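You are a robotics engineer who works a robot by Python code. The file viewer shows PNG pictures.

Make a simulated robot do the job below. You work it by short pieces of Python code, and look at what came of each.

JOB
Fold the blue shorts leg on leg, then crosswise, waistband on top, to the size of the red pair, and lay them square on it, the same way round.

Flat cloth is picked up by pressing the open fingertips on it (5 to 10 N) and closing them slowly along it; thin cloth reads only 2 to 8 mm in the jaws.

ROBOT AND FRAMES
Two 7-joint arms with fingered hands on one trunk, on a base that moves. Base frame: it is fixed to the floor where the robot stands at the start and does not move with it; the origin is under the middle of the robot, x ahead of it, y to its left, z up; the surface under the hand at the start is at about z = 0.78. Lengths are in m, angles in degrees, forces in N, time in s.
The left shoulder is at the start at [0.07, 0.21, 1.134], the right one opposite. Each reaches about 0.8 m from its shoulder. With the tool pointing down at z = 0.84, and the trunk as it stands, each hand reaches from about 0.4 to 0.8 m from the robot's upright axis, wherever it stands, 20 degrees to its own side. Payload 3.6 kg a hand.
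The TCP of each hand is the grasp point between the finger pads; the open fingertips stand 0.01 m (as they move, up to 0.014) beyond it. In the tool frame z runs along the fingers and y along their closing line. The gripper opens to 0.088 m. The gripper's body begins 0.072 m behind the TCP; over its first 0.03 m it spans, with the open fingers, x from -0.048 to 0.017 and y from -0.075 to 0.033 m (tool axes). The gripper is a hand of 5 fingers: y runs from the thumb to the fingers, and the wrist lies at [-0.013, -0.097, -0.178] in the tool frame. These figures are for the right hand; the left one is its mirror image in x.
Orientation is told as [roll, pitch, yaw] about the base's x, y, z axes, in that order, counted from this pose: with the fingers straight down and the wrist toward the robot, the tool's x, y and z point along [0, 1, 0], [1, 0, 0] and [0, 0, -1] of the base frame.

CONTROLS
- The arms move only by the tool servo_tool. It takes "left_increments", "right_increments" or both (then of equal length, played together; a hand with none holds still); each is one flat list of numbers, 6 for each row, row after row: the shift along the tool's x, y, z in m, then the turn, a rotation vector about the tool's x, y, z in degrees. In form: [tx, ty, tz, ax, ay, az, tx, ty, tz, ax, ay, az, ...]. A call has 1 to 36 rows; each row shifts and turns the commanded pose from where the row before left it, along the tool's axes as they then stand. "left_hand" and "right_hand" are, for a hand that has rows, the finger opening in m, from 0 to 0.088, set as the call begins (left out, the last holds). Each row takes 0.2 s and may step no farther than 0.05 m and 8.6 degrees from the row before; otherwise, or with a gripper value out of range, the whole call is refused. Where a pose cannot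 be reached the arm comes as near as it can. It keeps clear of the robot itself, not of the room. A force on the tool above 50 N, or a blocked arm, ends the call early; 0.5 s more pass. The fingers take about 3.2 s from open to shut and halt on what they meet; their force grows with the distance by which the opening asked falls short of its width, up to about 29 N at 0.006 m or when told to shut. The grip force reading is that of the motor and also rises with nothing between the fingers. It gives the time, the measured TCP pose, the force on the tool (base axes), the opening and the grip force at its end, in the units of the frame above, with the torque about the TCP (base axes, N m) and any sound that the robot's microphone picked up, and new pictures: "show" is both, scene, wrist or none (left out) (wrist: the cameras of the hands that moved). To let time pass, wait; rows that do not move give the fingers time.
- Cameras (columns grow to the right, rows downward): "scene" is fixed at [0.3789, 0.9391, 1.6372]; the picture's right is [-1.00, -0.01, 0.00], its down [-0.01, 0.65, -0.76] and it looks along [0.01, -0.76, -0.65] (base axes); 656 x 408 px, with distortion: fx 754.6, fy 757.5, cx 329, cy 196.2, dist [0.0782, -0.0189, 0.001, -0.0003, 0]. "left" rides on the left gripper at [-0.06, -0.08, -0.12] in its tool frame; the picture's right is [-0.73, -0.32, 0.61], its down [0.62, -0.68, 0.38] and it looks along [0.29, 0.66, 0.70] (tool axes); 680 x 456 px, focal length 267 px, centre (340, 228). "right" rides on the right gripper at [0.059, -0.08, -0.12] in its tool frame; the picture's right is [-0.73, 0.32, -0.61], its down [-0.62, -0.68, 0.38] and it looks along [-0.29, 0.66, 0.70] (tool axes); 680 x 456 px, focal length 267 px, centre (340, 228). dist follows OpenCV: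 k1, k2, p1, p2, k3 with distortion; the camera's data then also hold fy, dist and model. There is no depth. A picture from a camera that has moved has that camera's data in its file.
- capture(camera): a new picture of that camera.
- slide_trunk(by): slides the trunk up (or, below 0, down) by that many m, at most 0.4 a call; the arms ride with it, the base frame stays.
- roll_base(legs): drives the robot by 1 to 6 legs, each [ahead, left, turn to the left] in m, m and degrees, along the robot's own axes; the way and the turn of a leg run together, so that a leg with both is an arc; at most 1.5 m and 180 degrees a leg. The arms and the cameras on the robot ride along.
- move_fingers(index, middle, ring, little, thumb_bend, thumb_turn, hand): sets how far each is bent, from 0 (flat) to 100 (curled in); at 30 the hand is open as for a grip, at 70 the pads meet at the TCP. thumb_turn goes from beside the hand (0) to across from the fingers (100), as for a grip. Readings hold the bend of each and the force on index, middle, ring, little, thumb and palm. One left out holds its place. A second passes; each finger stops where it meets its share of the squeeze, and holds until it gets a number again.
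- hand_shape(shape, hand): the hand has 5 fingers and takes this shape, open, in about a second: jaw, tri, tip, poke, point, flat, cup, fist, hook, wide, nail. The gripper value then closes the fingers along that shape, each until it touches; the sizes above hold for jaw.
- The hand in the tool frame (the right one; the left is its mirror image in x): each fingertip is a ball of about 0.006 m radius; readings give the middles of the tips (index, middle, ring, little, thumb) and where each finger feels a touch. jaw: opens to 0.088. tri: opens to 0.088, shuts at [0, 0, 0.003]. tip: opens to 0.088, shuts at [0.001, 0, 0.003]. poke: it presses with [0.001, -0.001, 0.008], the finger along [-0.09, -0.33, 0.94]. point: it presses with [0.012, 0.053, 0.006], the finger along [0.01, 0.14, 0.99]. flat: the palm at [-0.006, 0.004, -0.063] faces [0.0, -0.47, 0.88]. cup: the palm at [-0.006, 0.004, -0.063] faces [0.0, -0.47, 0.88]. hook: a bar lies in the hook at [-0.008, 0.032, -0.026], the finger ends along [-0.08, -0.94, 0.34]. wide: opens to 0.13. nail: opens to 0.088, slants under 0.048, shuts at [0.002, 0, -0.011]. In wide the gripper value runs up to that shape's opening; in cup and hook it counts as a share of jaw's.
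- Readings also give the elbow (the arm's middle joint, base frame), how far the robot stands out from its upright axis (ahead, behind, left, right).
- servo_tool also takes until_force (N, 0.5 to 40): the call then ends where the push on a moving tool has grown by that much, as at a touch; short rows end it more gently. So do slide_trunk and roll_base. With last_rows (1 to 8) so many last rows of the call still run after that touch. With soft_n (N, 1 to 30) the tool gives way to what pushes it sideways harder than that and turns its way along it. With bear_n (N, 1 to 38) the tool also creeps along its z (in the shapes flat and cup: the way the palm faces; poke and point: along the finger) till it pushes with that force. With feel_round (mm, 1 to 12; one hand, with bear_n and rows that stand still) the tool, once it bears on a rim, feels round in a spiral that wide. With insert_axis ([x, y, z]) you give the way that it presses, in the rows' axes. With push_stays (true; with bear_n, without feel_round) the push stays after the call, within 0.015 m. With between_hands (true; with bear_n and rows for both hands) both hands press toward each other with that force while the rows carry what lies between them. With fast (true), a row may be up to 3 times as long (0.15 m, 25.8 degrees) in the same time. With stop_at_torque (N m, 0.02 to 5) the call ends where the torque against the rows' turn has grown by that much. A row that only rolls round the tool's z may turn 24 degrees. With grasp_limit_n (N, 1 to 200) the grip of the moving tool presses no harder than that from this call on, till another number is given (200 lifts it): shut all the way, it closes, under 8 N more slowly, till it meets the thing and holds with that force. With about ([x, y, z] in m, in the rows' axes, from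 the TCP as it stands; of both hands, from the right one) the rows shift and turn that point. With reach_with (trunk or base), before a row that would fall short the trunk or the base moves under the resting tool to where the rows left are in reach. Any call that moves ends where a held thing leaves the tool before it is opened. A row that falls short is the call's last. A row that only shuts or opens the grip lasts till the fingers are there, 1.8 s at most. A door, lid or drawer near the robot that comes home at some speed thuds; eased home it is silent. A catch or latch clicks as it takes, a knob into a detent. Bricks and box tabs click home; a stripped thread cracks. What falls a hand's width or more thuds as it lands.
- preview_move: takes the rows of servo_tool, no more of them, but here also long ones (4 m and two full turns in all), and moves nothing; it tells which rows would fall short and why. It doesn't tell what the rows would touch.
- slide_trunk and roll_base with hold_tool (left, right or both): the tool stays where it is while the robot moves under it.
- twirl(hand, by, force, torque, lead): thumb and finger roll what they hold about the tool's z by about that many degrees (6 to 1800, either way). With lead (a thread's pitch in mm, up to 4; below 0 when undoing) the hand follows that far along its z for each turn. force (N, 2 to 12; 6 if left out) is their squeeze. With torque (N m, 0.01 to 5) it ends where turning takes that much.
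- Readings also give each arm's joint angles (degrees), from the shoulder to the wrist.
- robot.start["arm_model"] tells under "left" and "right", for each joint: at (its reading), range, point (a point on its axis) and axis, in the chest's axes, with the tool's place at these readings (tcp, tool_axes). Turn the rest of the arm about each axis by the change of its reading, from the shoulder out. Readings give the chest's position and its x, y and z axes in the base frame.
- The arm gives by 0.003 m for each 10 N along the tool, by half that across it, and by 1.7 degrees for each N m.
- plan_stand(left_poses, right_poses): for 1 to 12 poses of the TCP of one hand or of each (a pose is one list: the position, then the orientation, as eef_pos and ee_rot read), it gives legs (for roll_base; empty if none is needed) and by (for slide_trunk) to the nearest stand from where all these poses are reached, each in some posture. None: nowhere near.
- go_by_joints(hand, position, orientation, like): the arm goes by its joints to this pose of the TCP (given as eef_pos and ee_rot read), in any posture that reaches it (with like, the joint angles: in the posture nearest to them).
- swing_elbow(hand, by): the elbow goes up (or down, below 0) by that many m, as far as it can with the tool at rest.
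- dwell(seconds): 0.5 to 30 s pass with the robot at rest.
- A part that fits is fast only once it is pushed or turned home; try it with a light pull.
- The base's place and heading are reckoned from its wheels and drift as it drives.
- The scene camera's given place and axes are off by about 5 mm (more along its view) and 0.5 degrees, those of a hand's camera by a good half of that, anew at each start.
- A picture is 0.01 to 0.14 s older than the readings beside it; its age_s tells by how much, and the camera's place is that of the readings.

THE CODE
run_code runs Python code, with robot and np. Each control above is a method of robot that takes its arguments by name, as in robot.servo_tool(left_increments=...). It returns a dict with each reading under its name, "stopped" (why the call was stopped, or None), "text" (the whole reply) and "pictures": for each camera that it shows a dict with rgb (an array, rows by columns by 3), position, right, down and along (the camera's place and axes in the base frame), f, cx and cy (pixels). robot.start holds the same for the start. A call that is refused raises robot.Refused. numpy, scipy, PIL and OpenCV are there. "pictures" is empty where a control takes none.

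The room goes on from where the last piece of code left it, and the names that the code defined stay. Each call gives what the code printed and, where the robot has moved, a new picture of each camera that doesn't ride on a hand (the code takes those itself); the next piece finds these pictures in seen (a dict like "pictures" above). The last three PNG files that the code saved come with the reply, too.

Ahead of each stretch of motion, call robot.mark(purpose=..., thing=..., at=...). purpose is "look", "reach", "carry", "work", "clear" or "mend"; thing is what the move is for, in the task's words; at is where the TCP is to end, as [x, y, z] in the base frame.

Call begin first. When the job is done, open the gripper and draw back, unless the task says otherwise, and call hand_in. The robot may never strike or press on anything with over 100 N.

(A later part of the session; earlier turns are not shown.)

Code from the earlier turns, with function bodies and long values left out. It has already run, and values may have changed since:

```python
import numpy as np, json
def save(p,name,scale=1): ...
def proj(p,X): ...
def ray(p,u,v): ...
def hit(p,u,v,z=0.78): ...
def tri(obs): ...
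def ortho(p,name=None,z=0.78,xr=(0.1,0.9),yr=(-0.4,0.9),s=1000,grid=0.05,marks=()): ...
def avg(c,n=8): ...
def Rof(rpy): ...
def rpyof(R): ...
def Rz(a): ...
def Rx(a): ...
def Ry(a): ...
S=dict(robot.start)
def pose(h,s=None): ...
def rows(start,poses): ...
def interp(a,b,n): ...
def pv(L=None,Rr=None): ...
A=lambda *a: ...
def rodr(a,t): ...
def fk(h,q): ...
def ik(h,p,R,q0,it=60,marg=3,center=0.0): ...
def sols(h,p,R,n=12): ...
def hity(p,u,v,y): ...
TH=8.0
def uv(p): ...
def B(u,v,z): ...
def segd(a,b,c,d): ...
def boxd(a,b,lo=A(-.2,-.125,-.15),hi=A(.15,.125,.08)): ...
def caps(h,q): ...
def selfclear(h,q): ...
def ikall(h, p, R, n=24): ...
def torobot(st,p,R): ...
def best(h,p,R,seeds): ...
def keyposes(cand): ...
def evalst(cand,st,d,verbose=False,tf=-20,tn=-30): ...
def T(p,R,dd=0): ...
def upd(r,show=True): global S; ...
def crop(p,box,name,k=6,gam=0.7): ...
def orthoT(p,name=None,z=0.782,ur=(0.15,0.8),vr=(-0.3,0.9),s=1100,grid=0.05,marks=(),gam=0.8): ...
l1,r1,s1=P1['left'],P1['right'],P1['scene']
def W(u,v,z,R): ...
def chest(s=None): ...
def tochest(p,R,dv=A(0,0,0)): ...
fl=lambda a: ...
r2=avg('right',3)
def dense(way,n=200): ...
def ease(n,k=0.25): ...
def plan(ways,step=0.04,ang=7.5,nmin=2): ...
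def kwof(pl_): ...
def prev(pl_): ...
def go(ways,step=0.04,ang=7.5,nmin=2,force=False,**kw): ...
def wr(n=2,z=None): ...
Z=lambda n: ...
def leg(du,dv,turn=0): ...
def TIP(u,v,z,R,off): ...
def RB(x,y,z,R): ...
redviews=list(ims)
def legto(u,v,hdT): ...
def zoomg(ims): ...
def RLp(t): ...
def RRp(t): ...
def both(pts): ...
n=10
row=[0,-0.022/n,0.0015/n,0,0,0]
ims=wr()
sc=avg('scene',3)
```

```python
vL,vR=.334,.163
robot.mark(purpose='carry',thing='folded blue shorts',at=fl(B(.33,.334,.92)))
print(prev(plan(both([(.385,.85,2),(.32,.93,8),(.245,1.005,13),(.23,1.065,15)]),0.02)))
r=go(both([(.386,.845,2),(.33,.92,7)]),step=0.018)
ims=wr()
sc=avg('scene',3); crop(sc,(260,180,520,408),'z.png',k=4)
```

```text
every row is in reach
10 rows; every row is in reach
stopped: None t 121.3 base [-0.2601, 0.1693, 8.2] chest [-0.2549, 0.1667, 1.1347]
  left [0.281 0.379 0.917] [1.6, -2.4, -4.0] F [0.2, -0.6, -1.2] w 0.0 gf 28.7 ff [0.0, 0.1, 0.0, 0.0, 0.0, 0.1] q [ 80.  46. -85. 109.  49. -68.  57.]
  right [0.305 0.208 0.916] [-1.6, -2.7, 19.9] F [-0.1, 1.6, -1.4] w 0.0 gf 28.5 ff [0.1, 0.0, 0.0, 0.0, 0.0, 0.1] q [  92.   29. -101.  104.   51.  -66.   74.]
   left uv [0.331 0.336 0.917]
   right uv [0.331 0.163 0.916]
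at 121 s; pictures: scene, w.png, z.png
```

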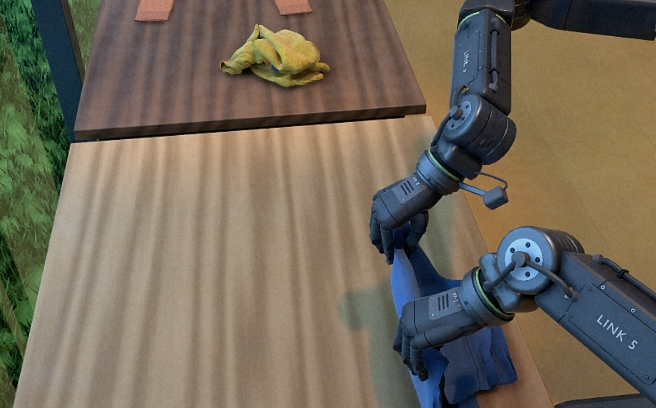

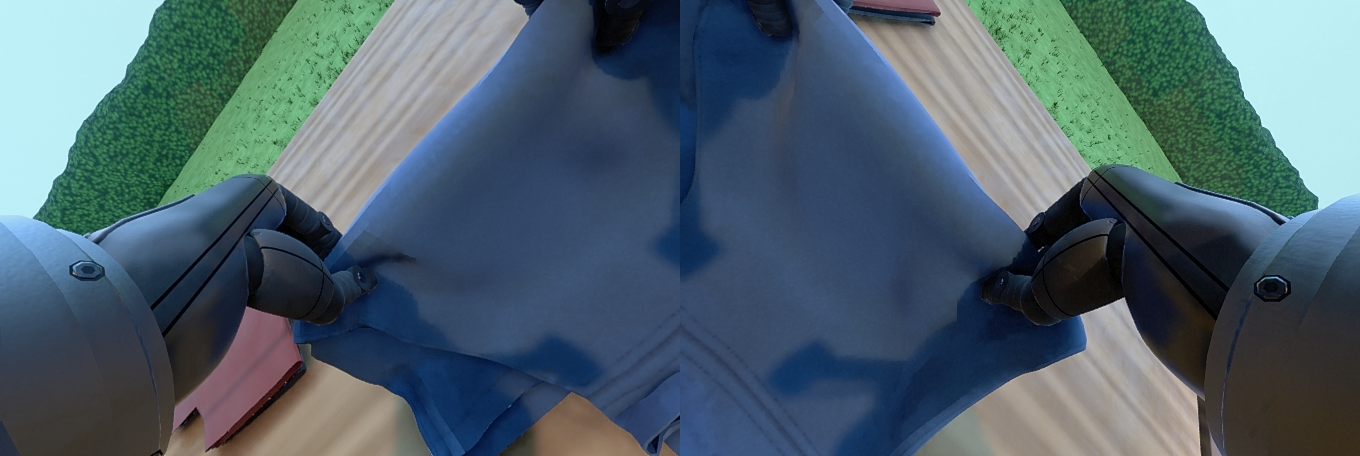

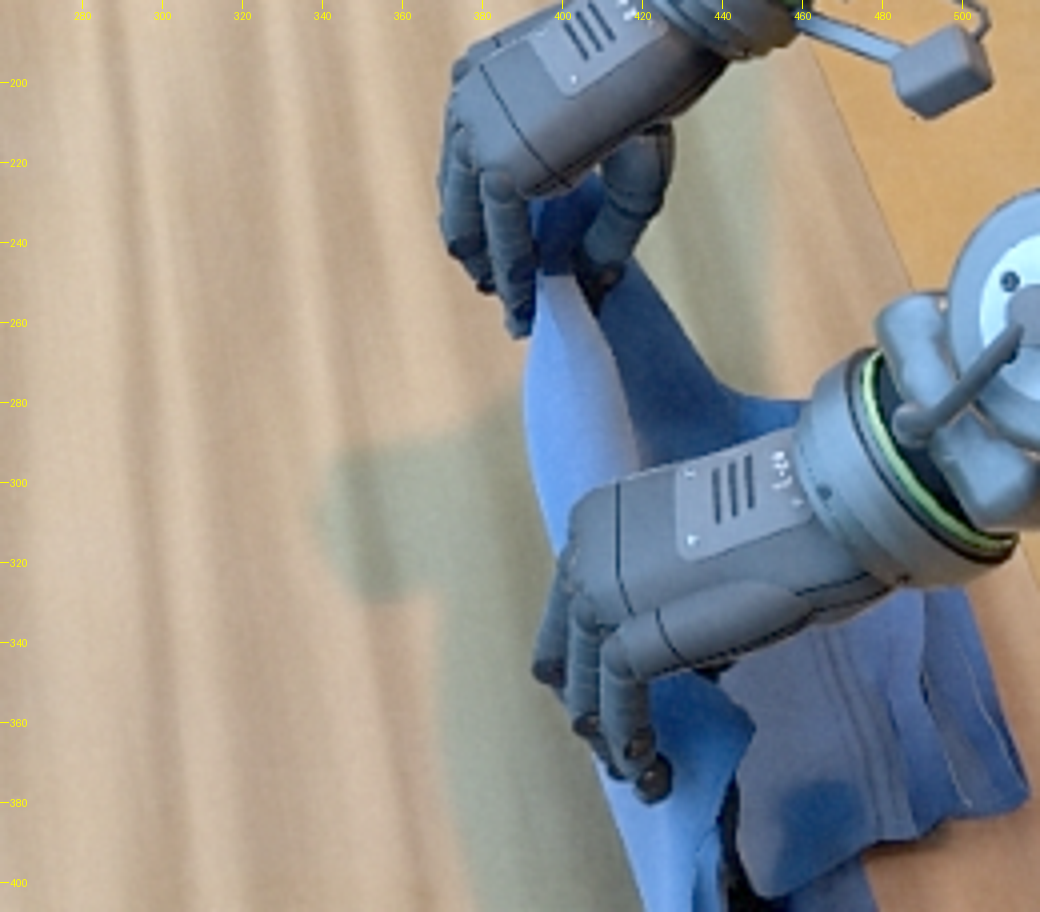

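```python
ims=wr(6); sc=avg('scene',6)
crop(ims[0],(250,210,680,456),'z.png',k=3,gam=0.5)
crop(ims[1],(0,0,430,456),'z2.png',k=2,gam=0.5)
crop(sc,(380,300,540,408),'z3.png',k=8,gam=0.55)
print(S['left_fingertips'],S['right_fingertips'],S['left_bend'],S['right_bend'])
```

```text
[[-0.0064, 0.0109, 0.0048], [0.0075, 0.0048, 0.0033], [0.0231, -0.0001, 0.0008], [0.035, 0.0009, -0.0103], [-0.0084, -0.004, 0.0008]] [[0.0061, 0.0077, 0.0048], [-0.0101, 0.0027, 0.0041], [-0.0232, -0.0008, 0.0002], [-0.036, -0.0002, -0.0104], [0.0063, -0.013, 0.0029]] [63.0, 70.0, 72.0, 72.0, 69.0, 97.0] [64.0, 71.0, 72.0, 72.0, 66.0, 98.0]
at 121 s; pictures: z.png, z2.png, z3.png
```

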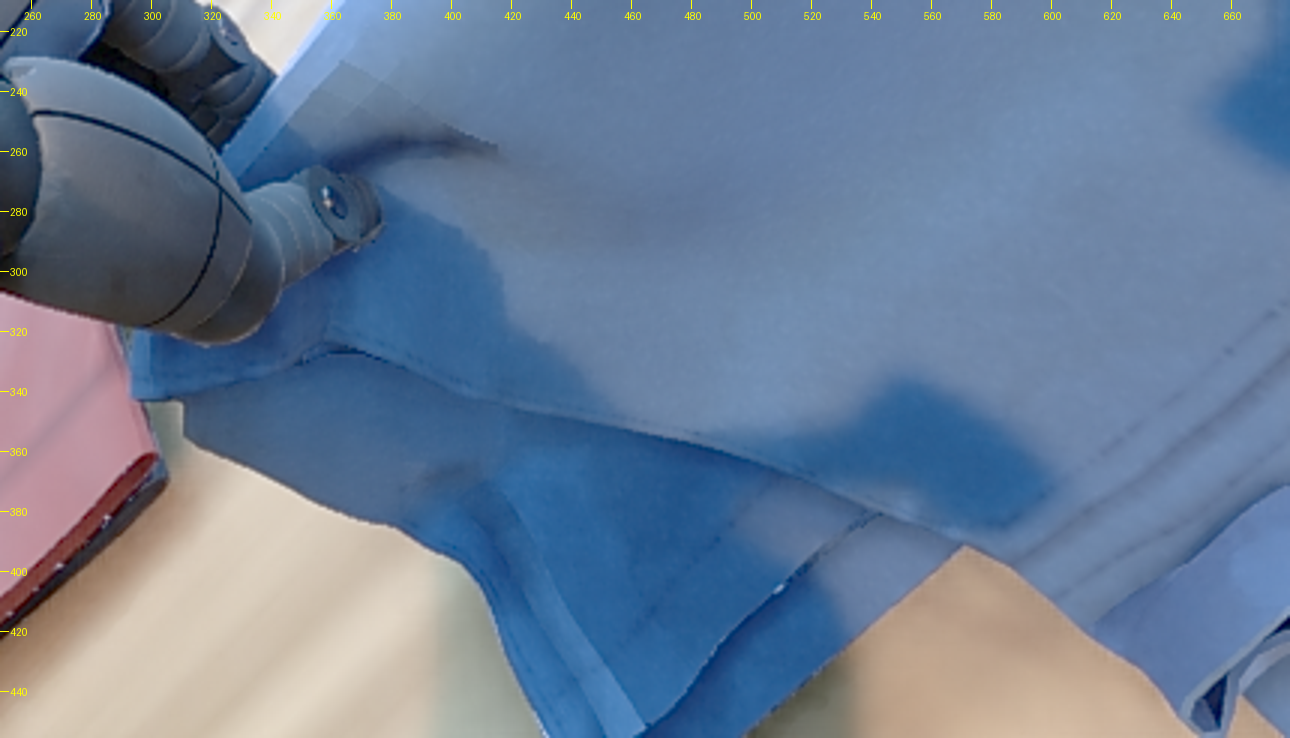

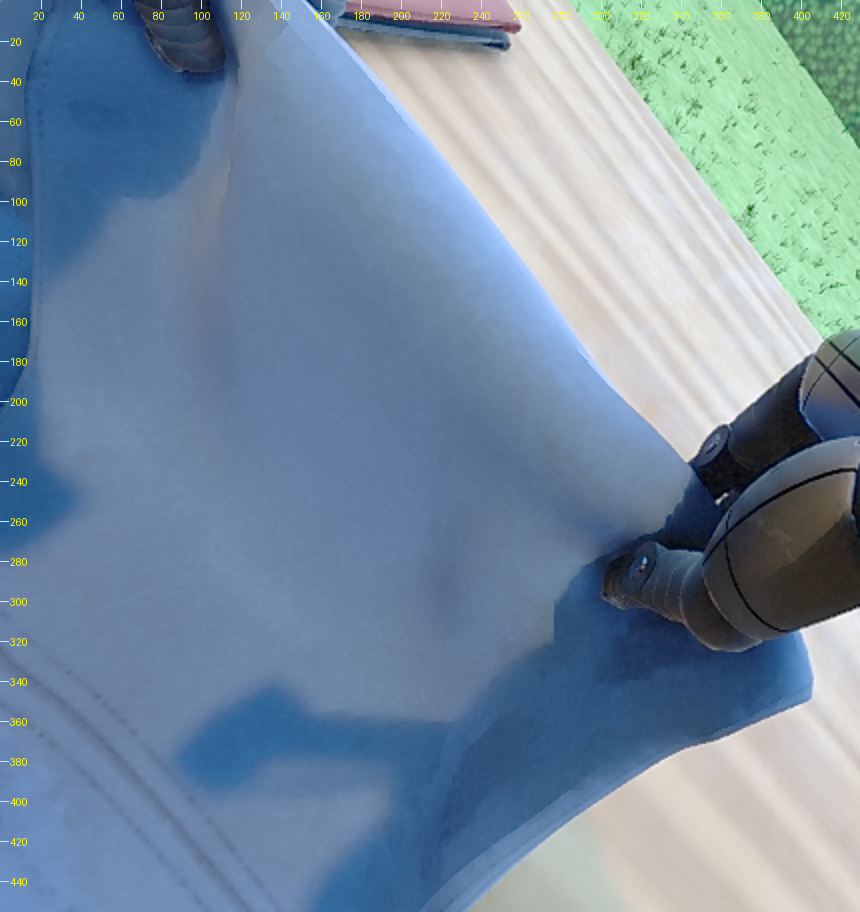

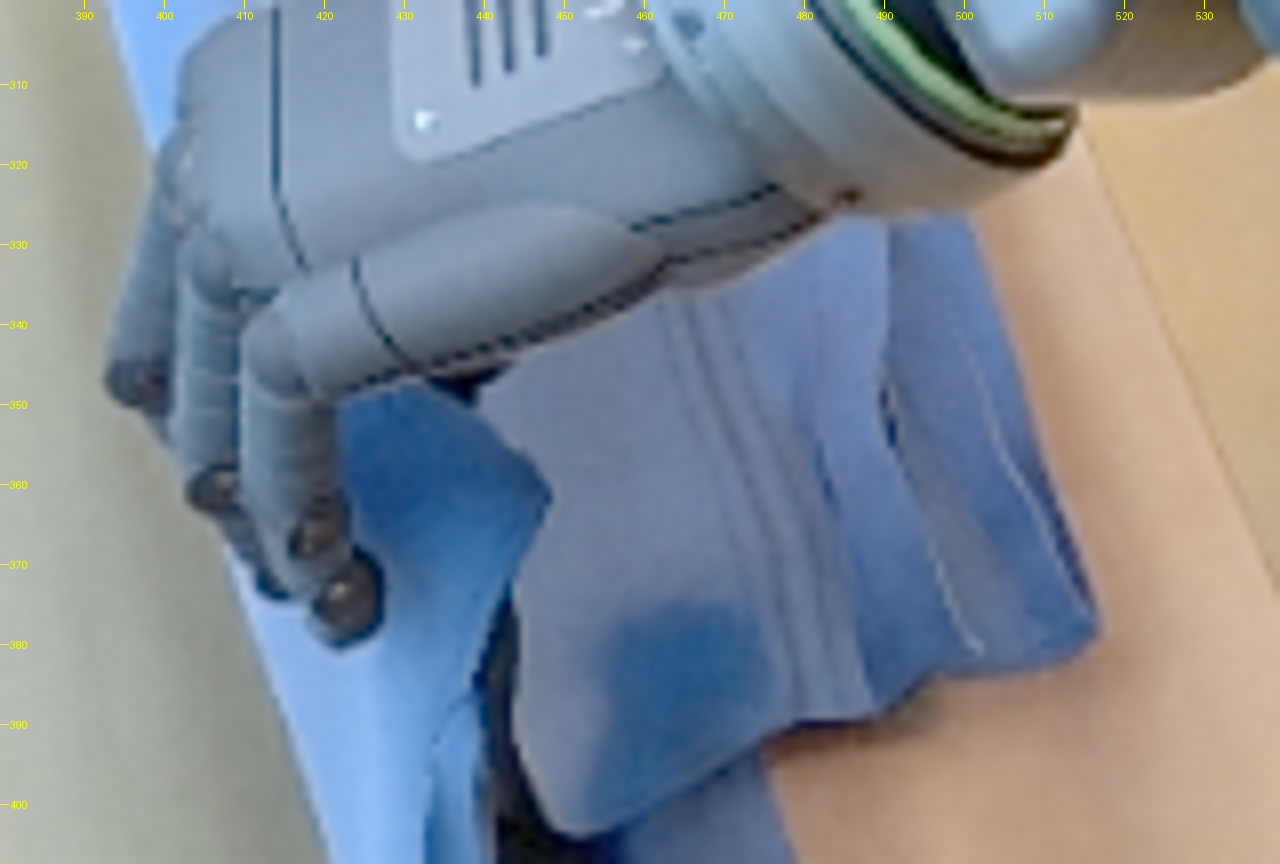

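```python
robot.mark(purpose='carry',thing='folded blue shorts',at=fl(B(.24,.334,1.07)))
r=go(both([(.26,1.0,12),(.24,1.07,14)]),step=0.02)
print(S['left_fingertips'],S['right_fingertips'])
ims=wr()
sc=avg('scene',3); crop(sc,(380,100,640,408),'z.png',k=3,gam=0.6)
```

```text
12 rows; every row is in reach
stopped: None t 124.3 base [-0.2601, 0.1693, 8.2] chest [-0.2557, 0.1666, 1.1356]
  left [0.191 0.364 1.069] [2.8, -9.5, -4.0] F [-0.3, -0.4, -2.0] w 0.0 gf 28.9 ff [0.0, 0.1, 0.0, 0.0, 0.1, 0.0] q [ 120.   53. -102.  132.   66.  -72.   72.]
  right [0.215 0.195 1.071] [-2.8, -9.7, 20.0] F [0.4, 0.7, -2.1] w 0.0 gf 28.7 ff [0.0, 0.0, 0.0, 0.1, 0.1, 0.0] q [ 128.   32. -110.  126.   68.  -69.   88.]
   left uv [0.239 0.334 1.069]
   right uv [0.24  0.163 1.071]
[[-0.0049, 0.0108, 0.0051], [0.0075, 0.0048, 0.0033], [0.0231, -0.0001, 0.0008], [0.035, 0.0009, -0.0103], [-0.0082, -0.0035, 0.001]] [[0.0061, 0.0077, 0.0048], [-0.0101, 0.0023, 0.0053], [-0.0232, -0.0008, 0.0002], [-0.036, -0.0002, -0.0104], [0.0063, -0.013, 0.0029]]
at 126 s; pictures: scene, w.png, z.png
```

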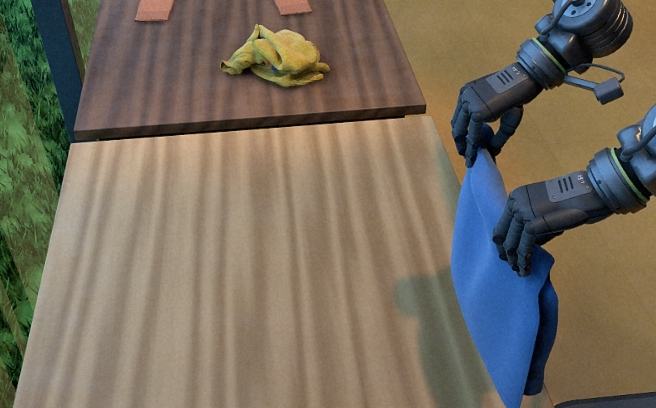

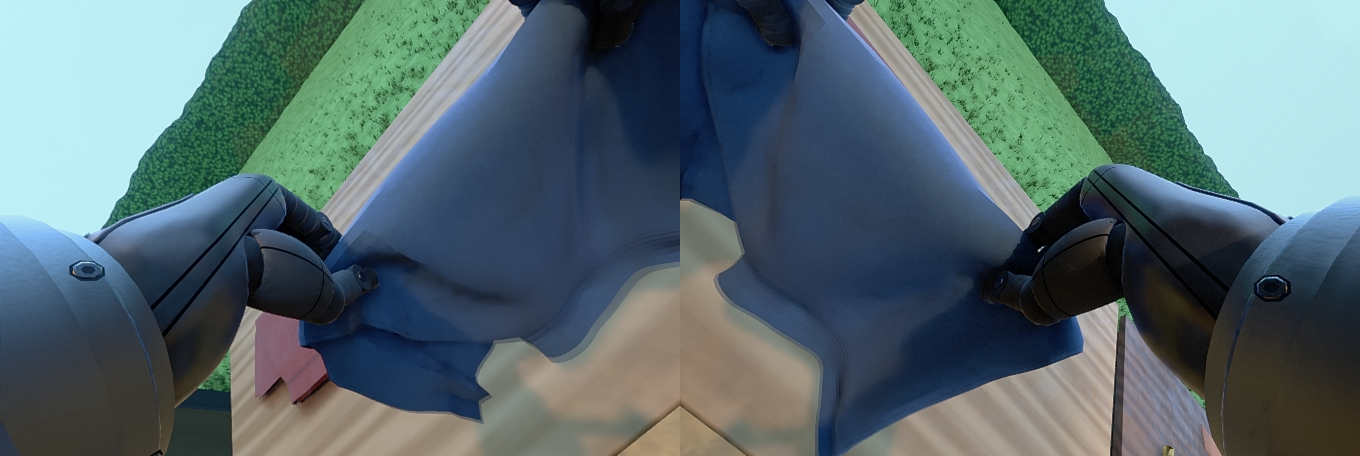

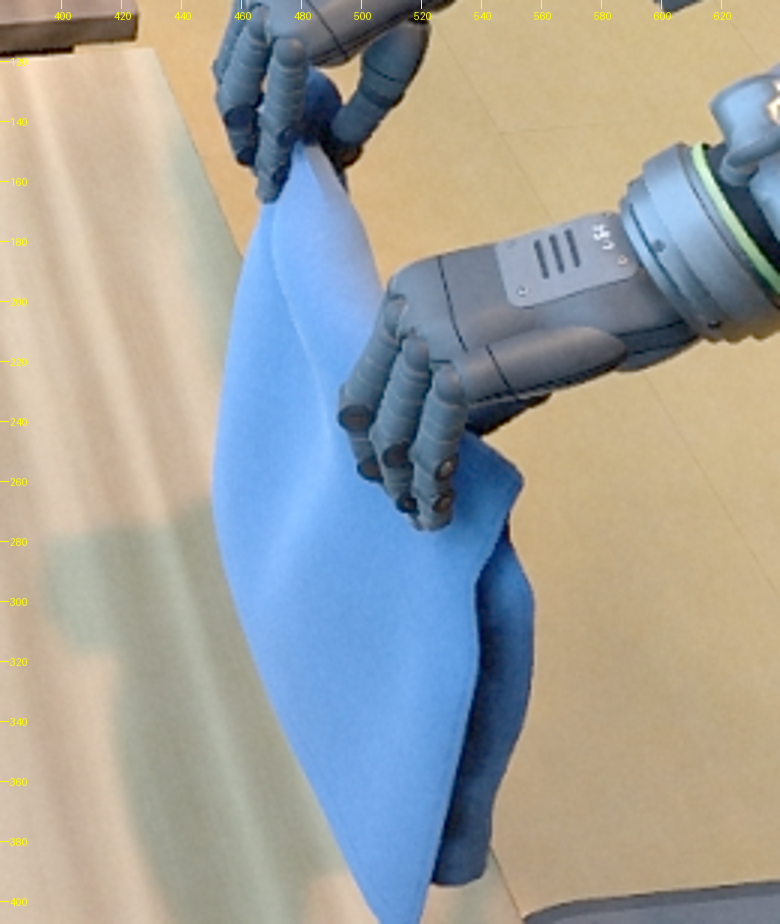

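```python
ims=wr(1); sc=avg('scene',1)
crop(ims[0],(380,200,680,456),'z.png',k=4,gam=0.5)
crop(ims[1],(0,180,260,456),'z2.png',k=4,gam=0.5)
print([ (uv(X),e) for X,e in [tri([(ims[0],557,360),(ims[1],37,281)]),tri([(ims[0],522,339),(ims[1],62,252)])]])
print(uv(ims[0]['position']),uv(ims[1]['position']))
```

```text
[(array([0.195, 0.292, 0.878]), [array([-1.3, -1.1]), array([-1.7,  0.9])]), (array([0.214, 0.297, 0.899]), [array([-0., -0.]), array([-0.1, -0. ])])]
[0.13  0.289 1.171] [0.13  0.207 1.173]
at 126 s; pictures: w.png, z.png, z2.png
```

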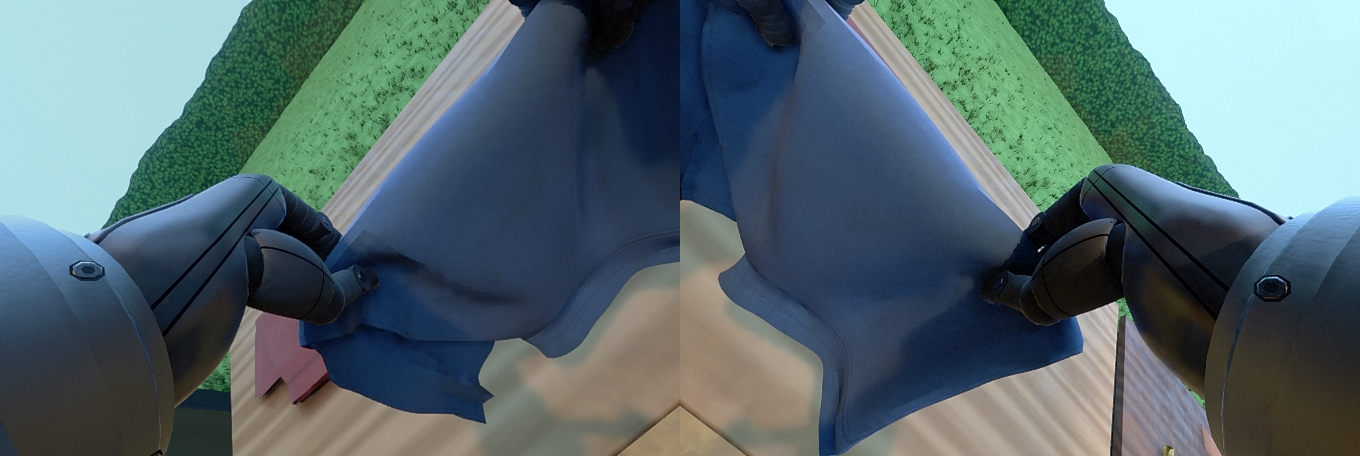

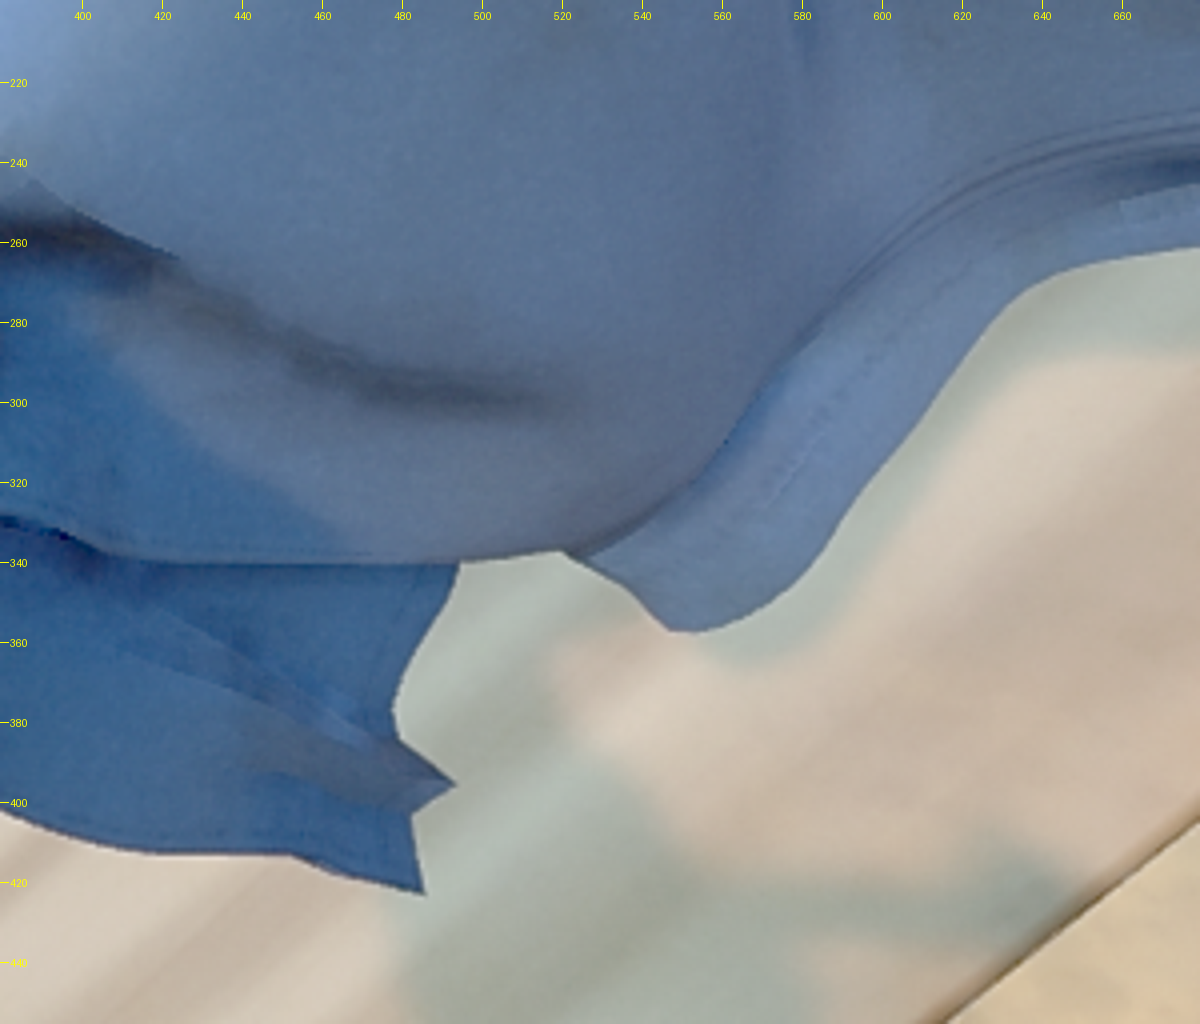

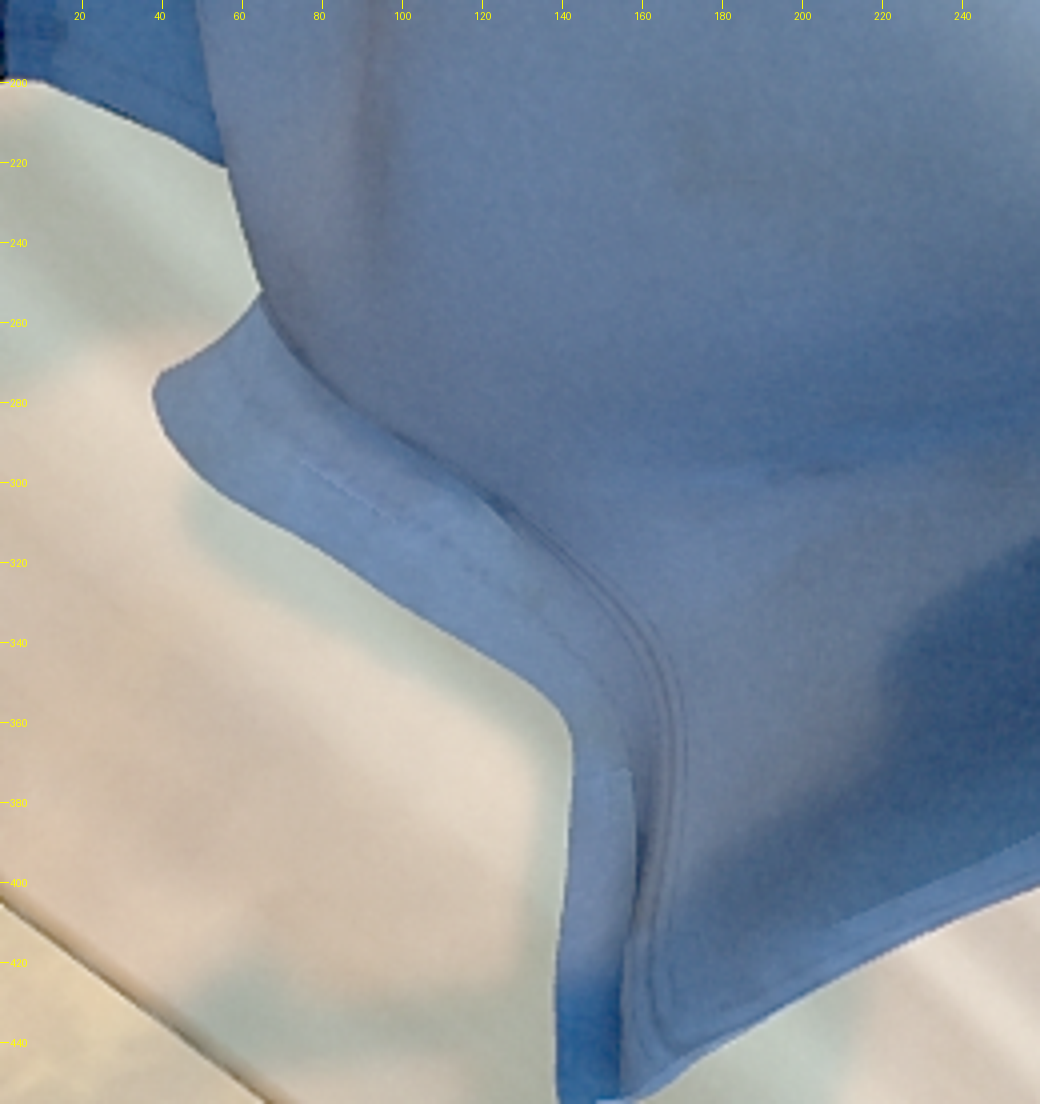

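```python
bu=uv(A(S['robot x, y, heading'][0],S['robot x, y, heading'][1],0)); print(bu)
U0,V0=-0.045,0.515
du,dv=U0-bu[0],V0-bu[1]
def lay(pts,du=0,dv=0):
    return {'left':[W(u+.0045-du,.695+.044*(.62-u)-dv,z,Rz(-2.5)@RLp(t)) for u,z,t in pts],'right':[W(u-.0045-du,.5225+.044*(.62-u)-dv,z,Rz(-2.5)@RRp(t)) for u,z,t in pts]}
t=prev(plan(lay([(.44,1.05,12),(.5,.97,6),(.58,.88,0),(.63,.83,-6),(.66,.84,-4)],du,dv),0.03)); print(t)
if 'every row' in t:
    robot.mark(purpose='carry',thing='folded blue shorts',at=fl(B(.43,.645,1.07)))
    r=upd(robot.roll_base(legs=[legto(U0,V0,0)]))
    print(S['left_fingertips'],S['right_fingertips'],[uv(S[h+'_eef_pos']) for h in('left','right')])
    ims=wr(1)
    save(ims[0],'l.png',2);save(ims[1],'r.png',2)
```

```text
[-0.234  0.204  0.   ]
every row is in reach
stopped: stopped in leg 1: the robot was blocked (the scanner: something stands in an arm's way); the commanded pose is now the measured one t 133.1 base [-0.133, 0.4567, 8.2] chest [-0.1301, 0.4548, 1.1356]
  left [0.317 0.652 1.069] [2.8, -9.6, -4.2] F [0.2, -0.8, -2.2] w 0.0 gf 28.5 ff [0.1, 0.1, 0.0, 0.0, 0.0, 0.1] q [ 120.   53. -102.  132.   66.  -72.   72.]
  right [0.34  0.482 1.071] [-2.8, -9.7, 19.8] F [-0.1, 0.7, -1.4] w 0.0 gf 28.9 ff [0.0, 0.1, 0.0, 0.1, 0.0, 0.1] q [ 128.   32. -110.  126.   68.  -69.   88.]
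[[-0.0049, 0.0108, 0.0051], [0.0075, 0.0048, 0.0033], [0.0231, -0.0001, 0.0008], [0.035, 0.0009, -0.0103], [-0.0082, -0.0035, 0.001]] [[0.0061, 0.0077, 0.0048], [-0.0101, 0.0023, 0.0053], [-0.0232, -0.0008, 0.0002], [-0.036, -0.0002, -0.0104], [0.0063, -0.013, 0.0029]] [array([0.404, 0.601, 1.069]), array([0.404, 0.43 , 1.07 ])]
at 133 s; pictures: scene, w.png, l.png, r.png
```

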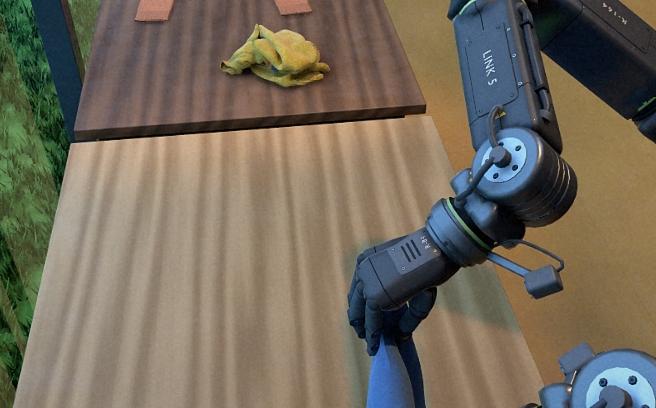

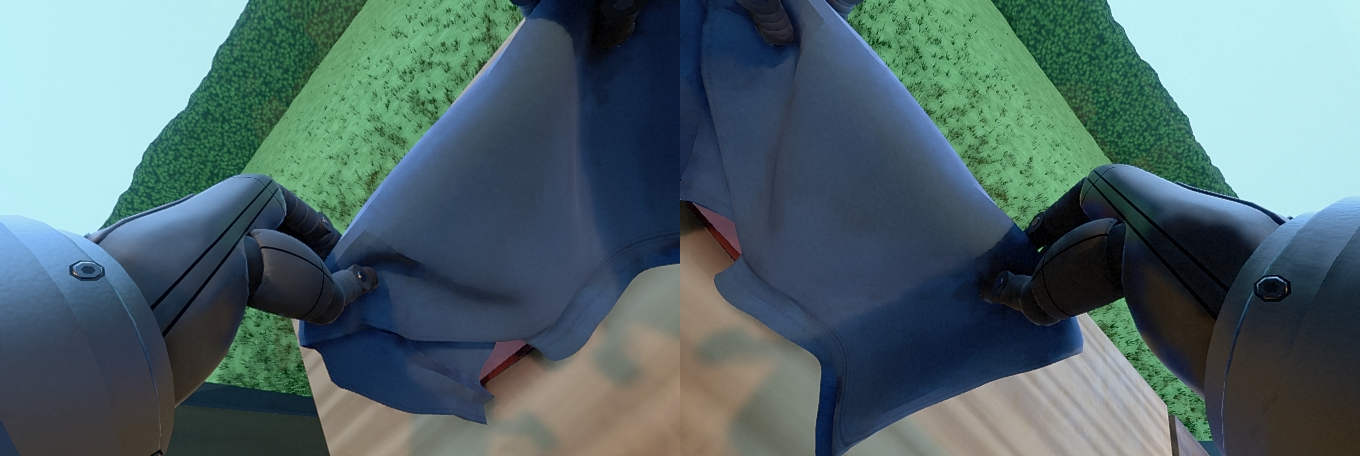

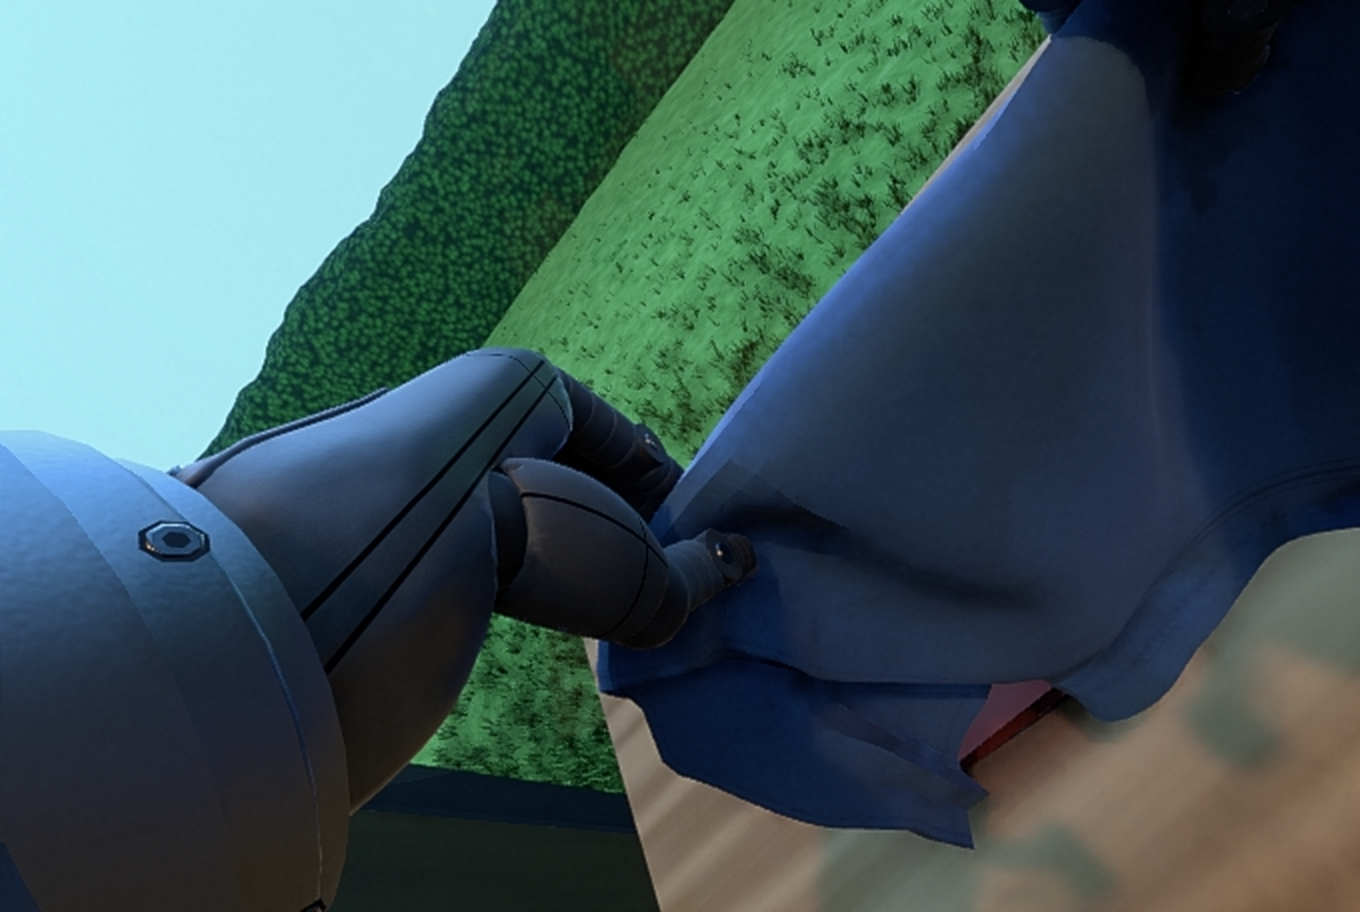

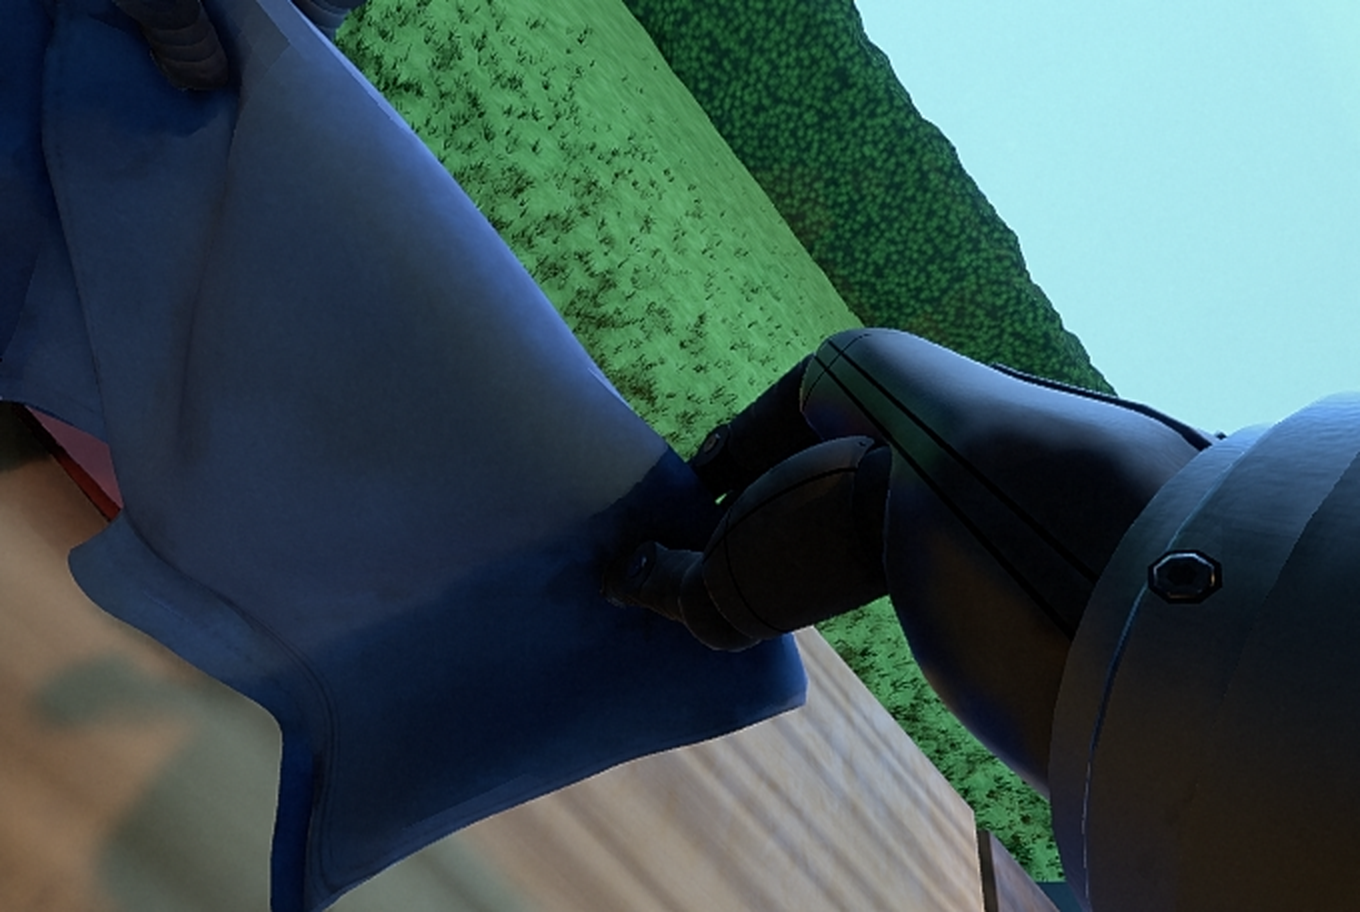

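```python
print('elbow',uv(S['left_elbow']),uv(S['right_elbow']),S['stands out'],'base',uv(A(*S['robot x, y, heading'][:2],0)))
def az(p,x,y):
    d=Rz(-TH)@ray(p,x,y); return uv(p['position'])[:2],d[:2]/np.linalg.norm(d[:2]),d[2]
def inter(ls):
    M=np.zeros((2,2));b=np.zeros(2)
    for p,d,_ in ls: N=np.eye(2)-np.outer(d,d);M+=N;b+=N@p
    return np.linalg.solve(M,b)
E=[az(l1,0,89),az(l1,200,189),az(ims[0],206,382.5),az(ims[0],313,396.5),az(r2,584,0),az(r2,436,92)]
for e in E: print(e)
print('wall edge',inter(E),inter(E[:4]))
crop(ims[0],(150,330,400,456),'z.png',k=5,gam=0.45)
crop(redviews[0],(130,330,300,456),'z2.png',k=5,gam=0.45)
```

```text
elbow [0.183 0.907 1.233] [0.225 0.12  1.298] [0.51, 0.27, 0.51, 0.42] base [-0.068  0.471  0.   ]
(array([0.229, 0.384]), array([0.59 , 0.807]), np.float64(0.158268690578414))
(array([0.229, 0.384]), array([0.59 , 0.807]), np.float64(-0.28680597857448803))
(array([0.295, 0.557]), array([0.62 , 0.784]), np.float64(-0.38578852193535607))
(array([0.295, 0.557]), array([0.623, 0.782]), np.float64(-0.6613605928933586))
(array([ 0.61 , -0.131]), array([0.244, 0.97 ]), np.float64(0.15882340714402127))
(array([ 0.61 , -0.131]), array([0.244, 0.97 ]), np.float64(-0.2029318553354657))
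wall edge [1.01  1.455] [1.063 1.525]
at 133 s; pictures: z.png, z2.png
```

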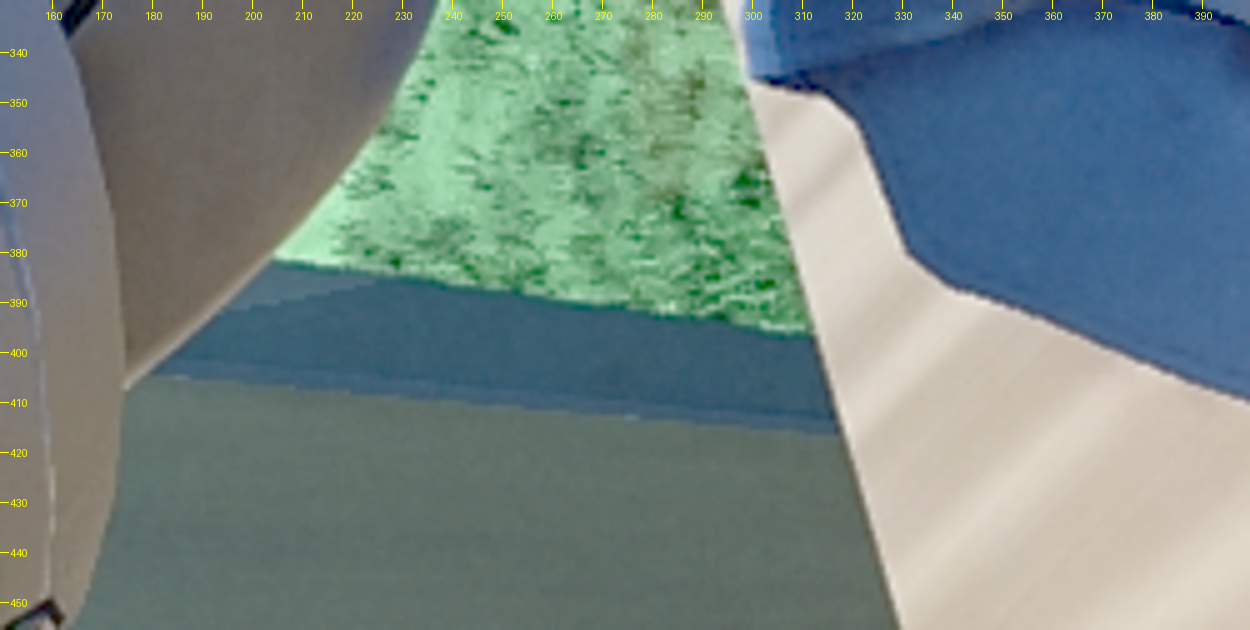

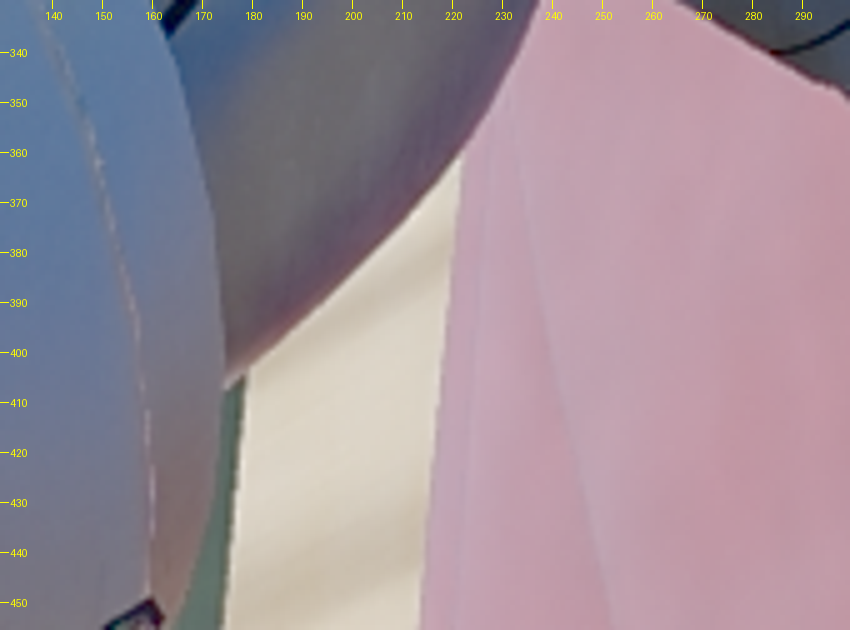

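```python
def camat(h,p,rpy):
    c=ims[0 if h=='left' else 1]; p0,Q0=pose(h); Q=Rof(rpy); M=Q@Q0.T
    return dict(position=np.array(p)+M@(c['position']-p0),right=M@c['right'],down=M@c['down'],along=M@c['along'],f=267.,cx=340.,cy=228.)
ca=camat('right',(0.487,0.34,0.819),(-7.7,-20.4,98.0)); cb=camat('right',(0.48,0.478,0.822),(-8.1,-19.8,98.2))
for nm,e in dict(a1=az(ca,382,0),a2=az(ca,310,72),b1=az(cb,380,0),b2=az(cb,298,78),l1a=az(l1,175,407),l1b=az(l1,248,401),l1c=az(l1,250,322),l1d=az(l1,180,452)).items(): print(nm,e)
# limits of what the left camera saw of the green wall
print(az(l1,110,235),az(l1,20,213),az(l1,255,318))
print(az(ims[0],165,455),az(ims[0],330,455))
print('a/b',inter([az(ca,382,0),az(ca,310,72),az(cb,380,0),az(cb,298,78)]))
crop(l1,(150,280,350,456),'z.png',k=5,gam=0.5)
```

```text
a1 (array([0.454, 0.155]), array([-0.069,  0.998]), np.float64(0.1349529511734243))
a2 (array([0.454, 0.155]), array([-0.071,  0.997]), np.float64(-0.1436143022736278))
b1 (array([0.466, 0.294]), array([-0.075,  0.997]), np.float64(0.11986121018244367))
b2 (array([0.466, 0.294]), array([-0.084,  0.996]), np.float64(-0.19493110740247602))
l1a (array([0.229, 0.384]), array([-0.049,  0.999]), np.float64(-0.4308020778785149))
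l1b (array([0.229, 0.384]), array([-0.049,  0.999]), np.float64(-0.5961362558176797))
l1c (array([0.229, 0.384]), array([0.226, 0.974]), np.float64(-0.5667885720019592))
l1d (array([0.229, 0.384]), array([-0.161,  0.987]), np.float64(-0.45875625703259254))
(array([0.229, 0.384]), array([0.387, 0.922]), np.float64(-0.14323927066604794)) (array([0.229, 0.384]), array([0.376, 0.927]), np.float64(0.029429066774757342)) (array([0.229, 0.384]), array([0.244, 0.97 ]), np.float64(-0.5770811795989899))
(array([0.295, 0.557]), array([0.472, 0.882]), np.float64(-0.34480439333060486)) (array([0.295, 0.557]), array([0.464, 0.886]), np.float64(-0.7079290658606322))
a/b [0.341 1.823]
at 133 s; pictures: z.png
```

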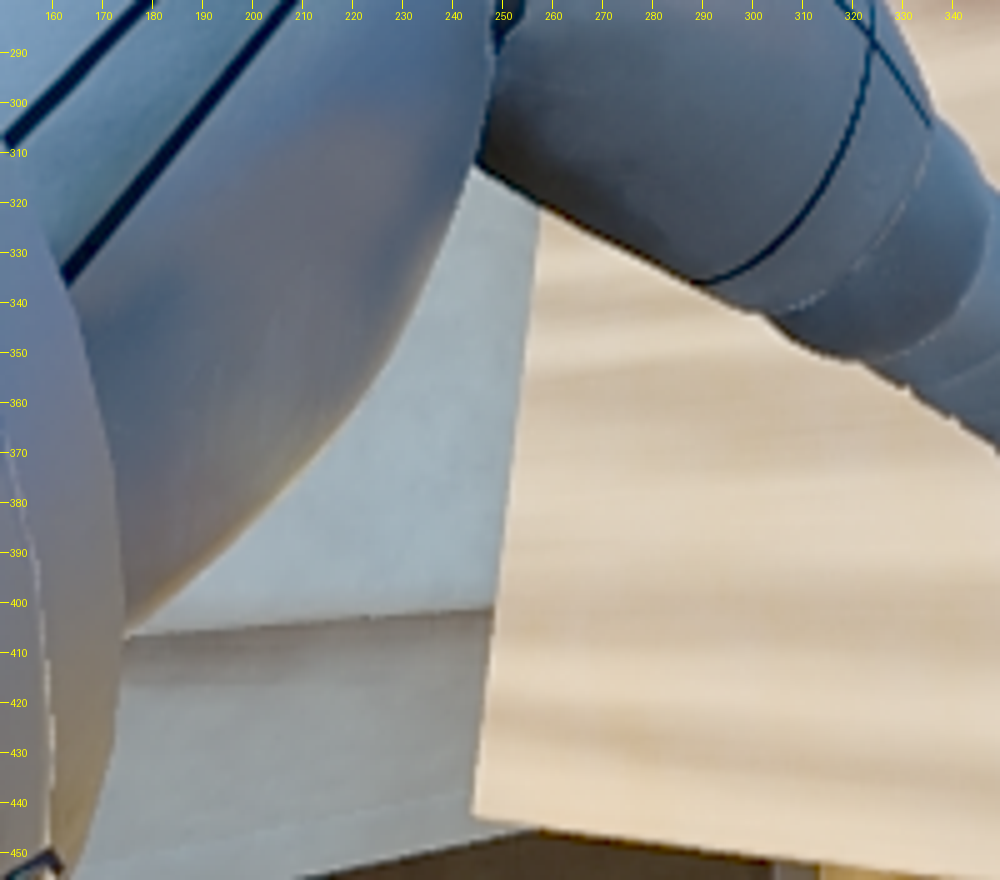

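```python
robot.mark(purpose='carry',thing='folded blue shorts',at=fl(B(.445,.703,1.05)))
r=upd(robot.swing_elbow(hand='left',by=0.12))
print('elbow',uv(S['left_elbow']),S['stands out'],S['left_fingertips'])
# predict elbow along the lay-down from the planned stand
def predict(st,way):
    for h in('left','right'):
        q=A(*S[h+'_joint angles'])
        for p,R in way[h]:
            pr,Rr_=torobot(st,uv(p),Rz(-TH)@R)
            q,e,a,pp=ik(h,pr-A(.003,0,0),Rr_,q)
            print(h,np.round(q),round(e,3),'elbow',Rz(st[2])@pp[3]+A(st[0],st[1],st[3]))
predict((-0.035,0.47,10,1.1356),lay([(.44,1.06,12),(.47,1.0,9),(.52,.94,4),(.58,.88,0),(.625,.83,-4),(.66,.84,-4)]))
```

```text
stopped: None t 134.6 base [-0.133, 0.4567, 8.2] chest [-0.1301, 0.4549, 1.136]
  left [0.317 0.652 1.069] [2.8, -9.6, -4.2] F [1.0, -0.8, -1.4] w 0.0 gf 28.8 ff [0.0, 0.0, 0.0, 0.0, 0.1, 0.0] q [ 153.   38. -141.  132.   71.  -45.   84.]
  right [0.34  0.482 1.07 ] [-2.8, -9.7, 19.8] F [0.2, 0.5, -1.4] w 0.0 gf 29.1 ff [0.1, 0.0, 0.0, 0.0, 0.0, 0.0] q [ 128.   32. -110.  126.   68.  -69.   88.]
elbow [0.134 0.856 1.35 ] [0.51, 0.27, 0.46, 0.42] [[-0.0049, 0.0108, 0.0051], [0.0075, 0.0048, 0.0033], [0.0231, -0.0001, 0.0008], [0.035, 0.0009, -0.0103], [-0.0082, -0.0035, 0.001]]
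left [ 148.   41. -144.  121.   81.  -32.   56.] 0.0 elbow [0.107 0.9   1.329]
left [ 136.   37. -144.  114.   75.  -28.   60.] 0.0 elbow [0.156 0.887 1.307]
left [ 124.   28. -144.   97.   87.  -24.   48.] 0.0 elbow [0.214 0.855 1.273]
left [ 107.   21. -136.   73.  105.  -28.   24.] 0.0 elbow [0.263 0.826 1.201]
left [  89.   11. -124.   42.  117.  -39.    1.] 0.0 elbow [0.29  0.775 1.118]
left [  82.   -1. -116.   11.  123.  -48.  -17.] 0.007 elbow [0.297 0.706 1.081]
right [ 127.   23. -110.  120.   72.  -77.  100.] 0.0 elbow [0.321 0.224 1.304]
right [ 119.   22. -115.  116.   66.  -71.  100.] 0.0 elbow [0.342 0.228 1.269]
right [ 111.   21. -119.  103.   65.  -63.   92.] 0.0 elbow [0.36  0.235 1.227]
right [ 101.   18. -120.   84.   69.  -53.   79.] 0.0 elbow [0.372 0.256 1.18 ]
right [  92.   12. -119.   62.   78.  -48.   62.] 0.0 elbow [0.376 0.288 1.131]
right [  89.    8. -116.   47.   85.  -48.   49.] 0.0 elbow [0.373 0.311 1.118]
at 135 s; pictures: scene
```

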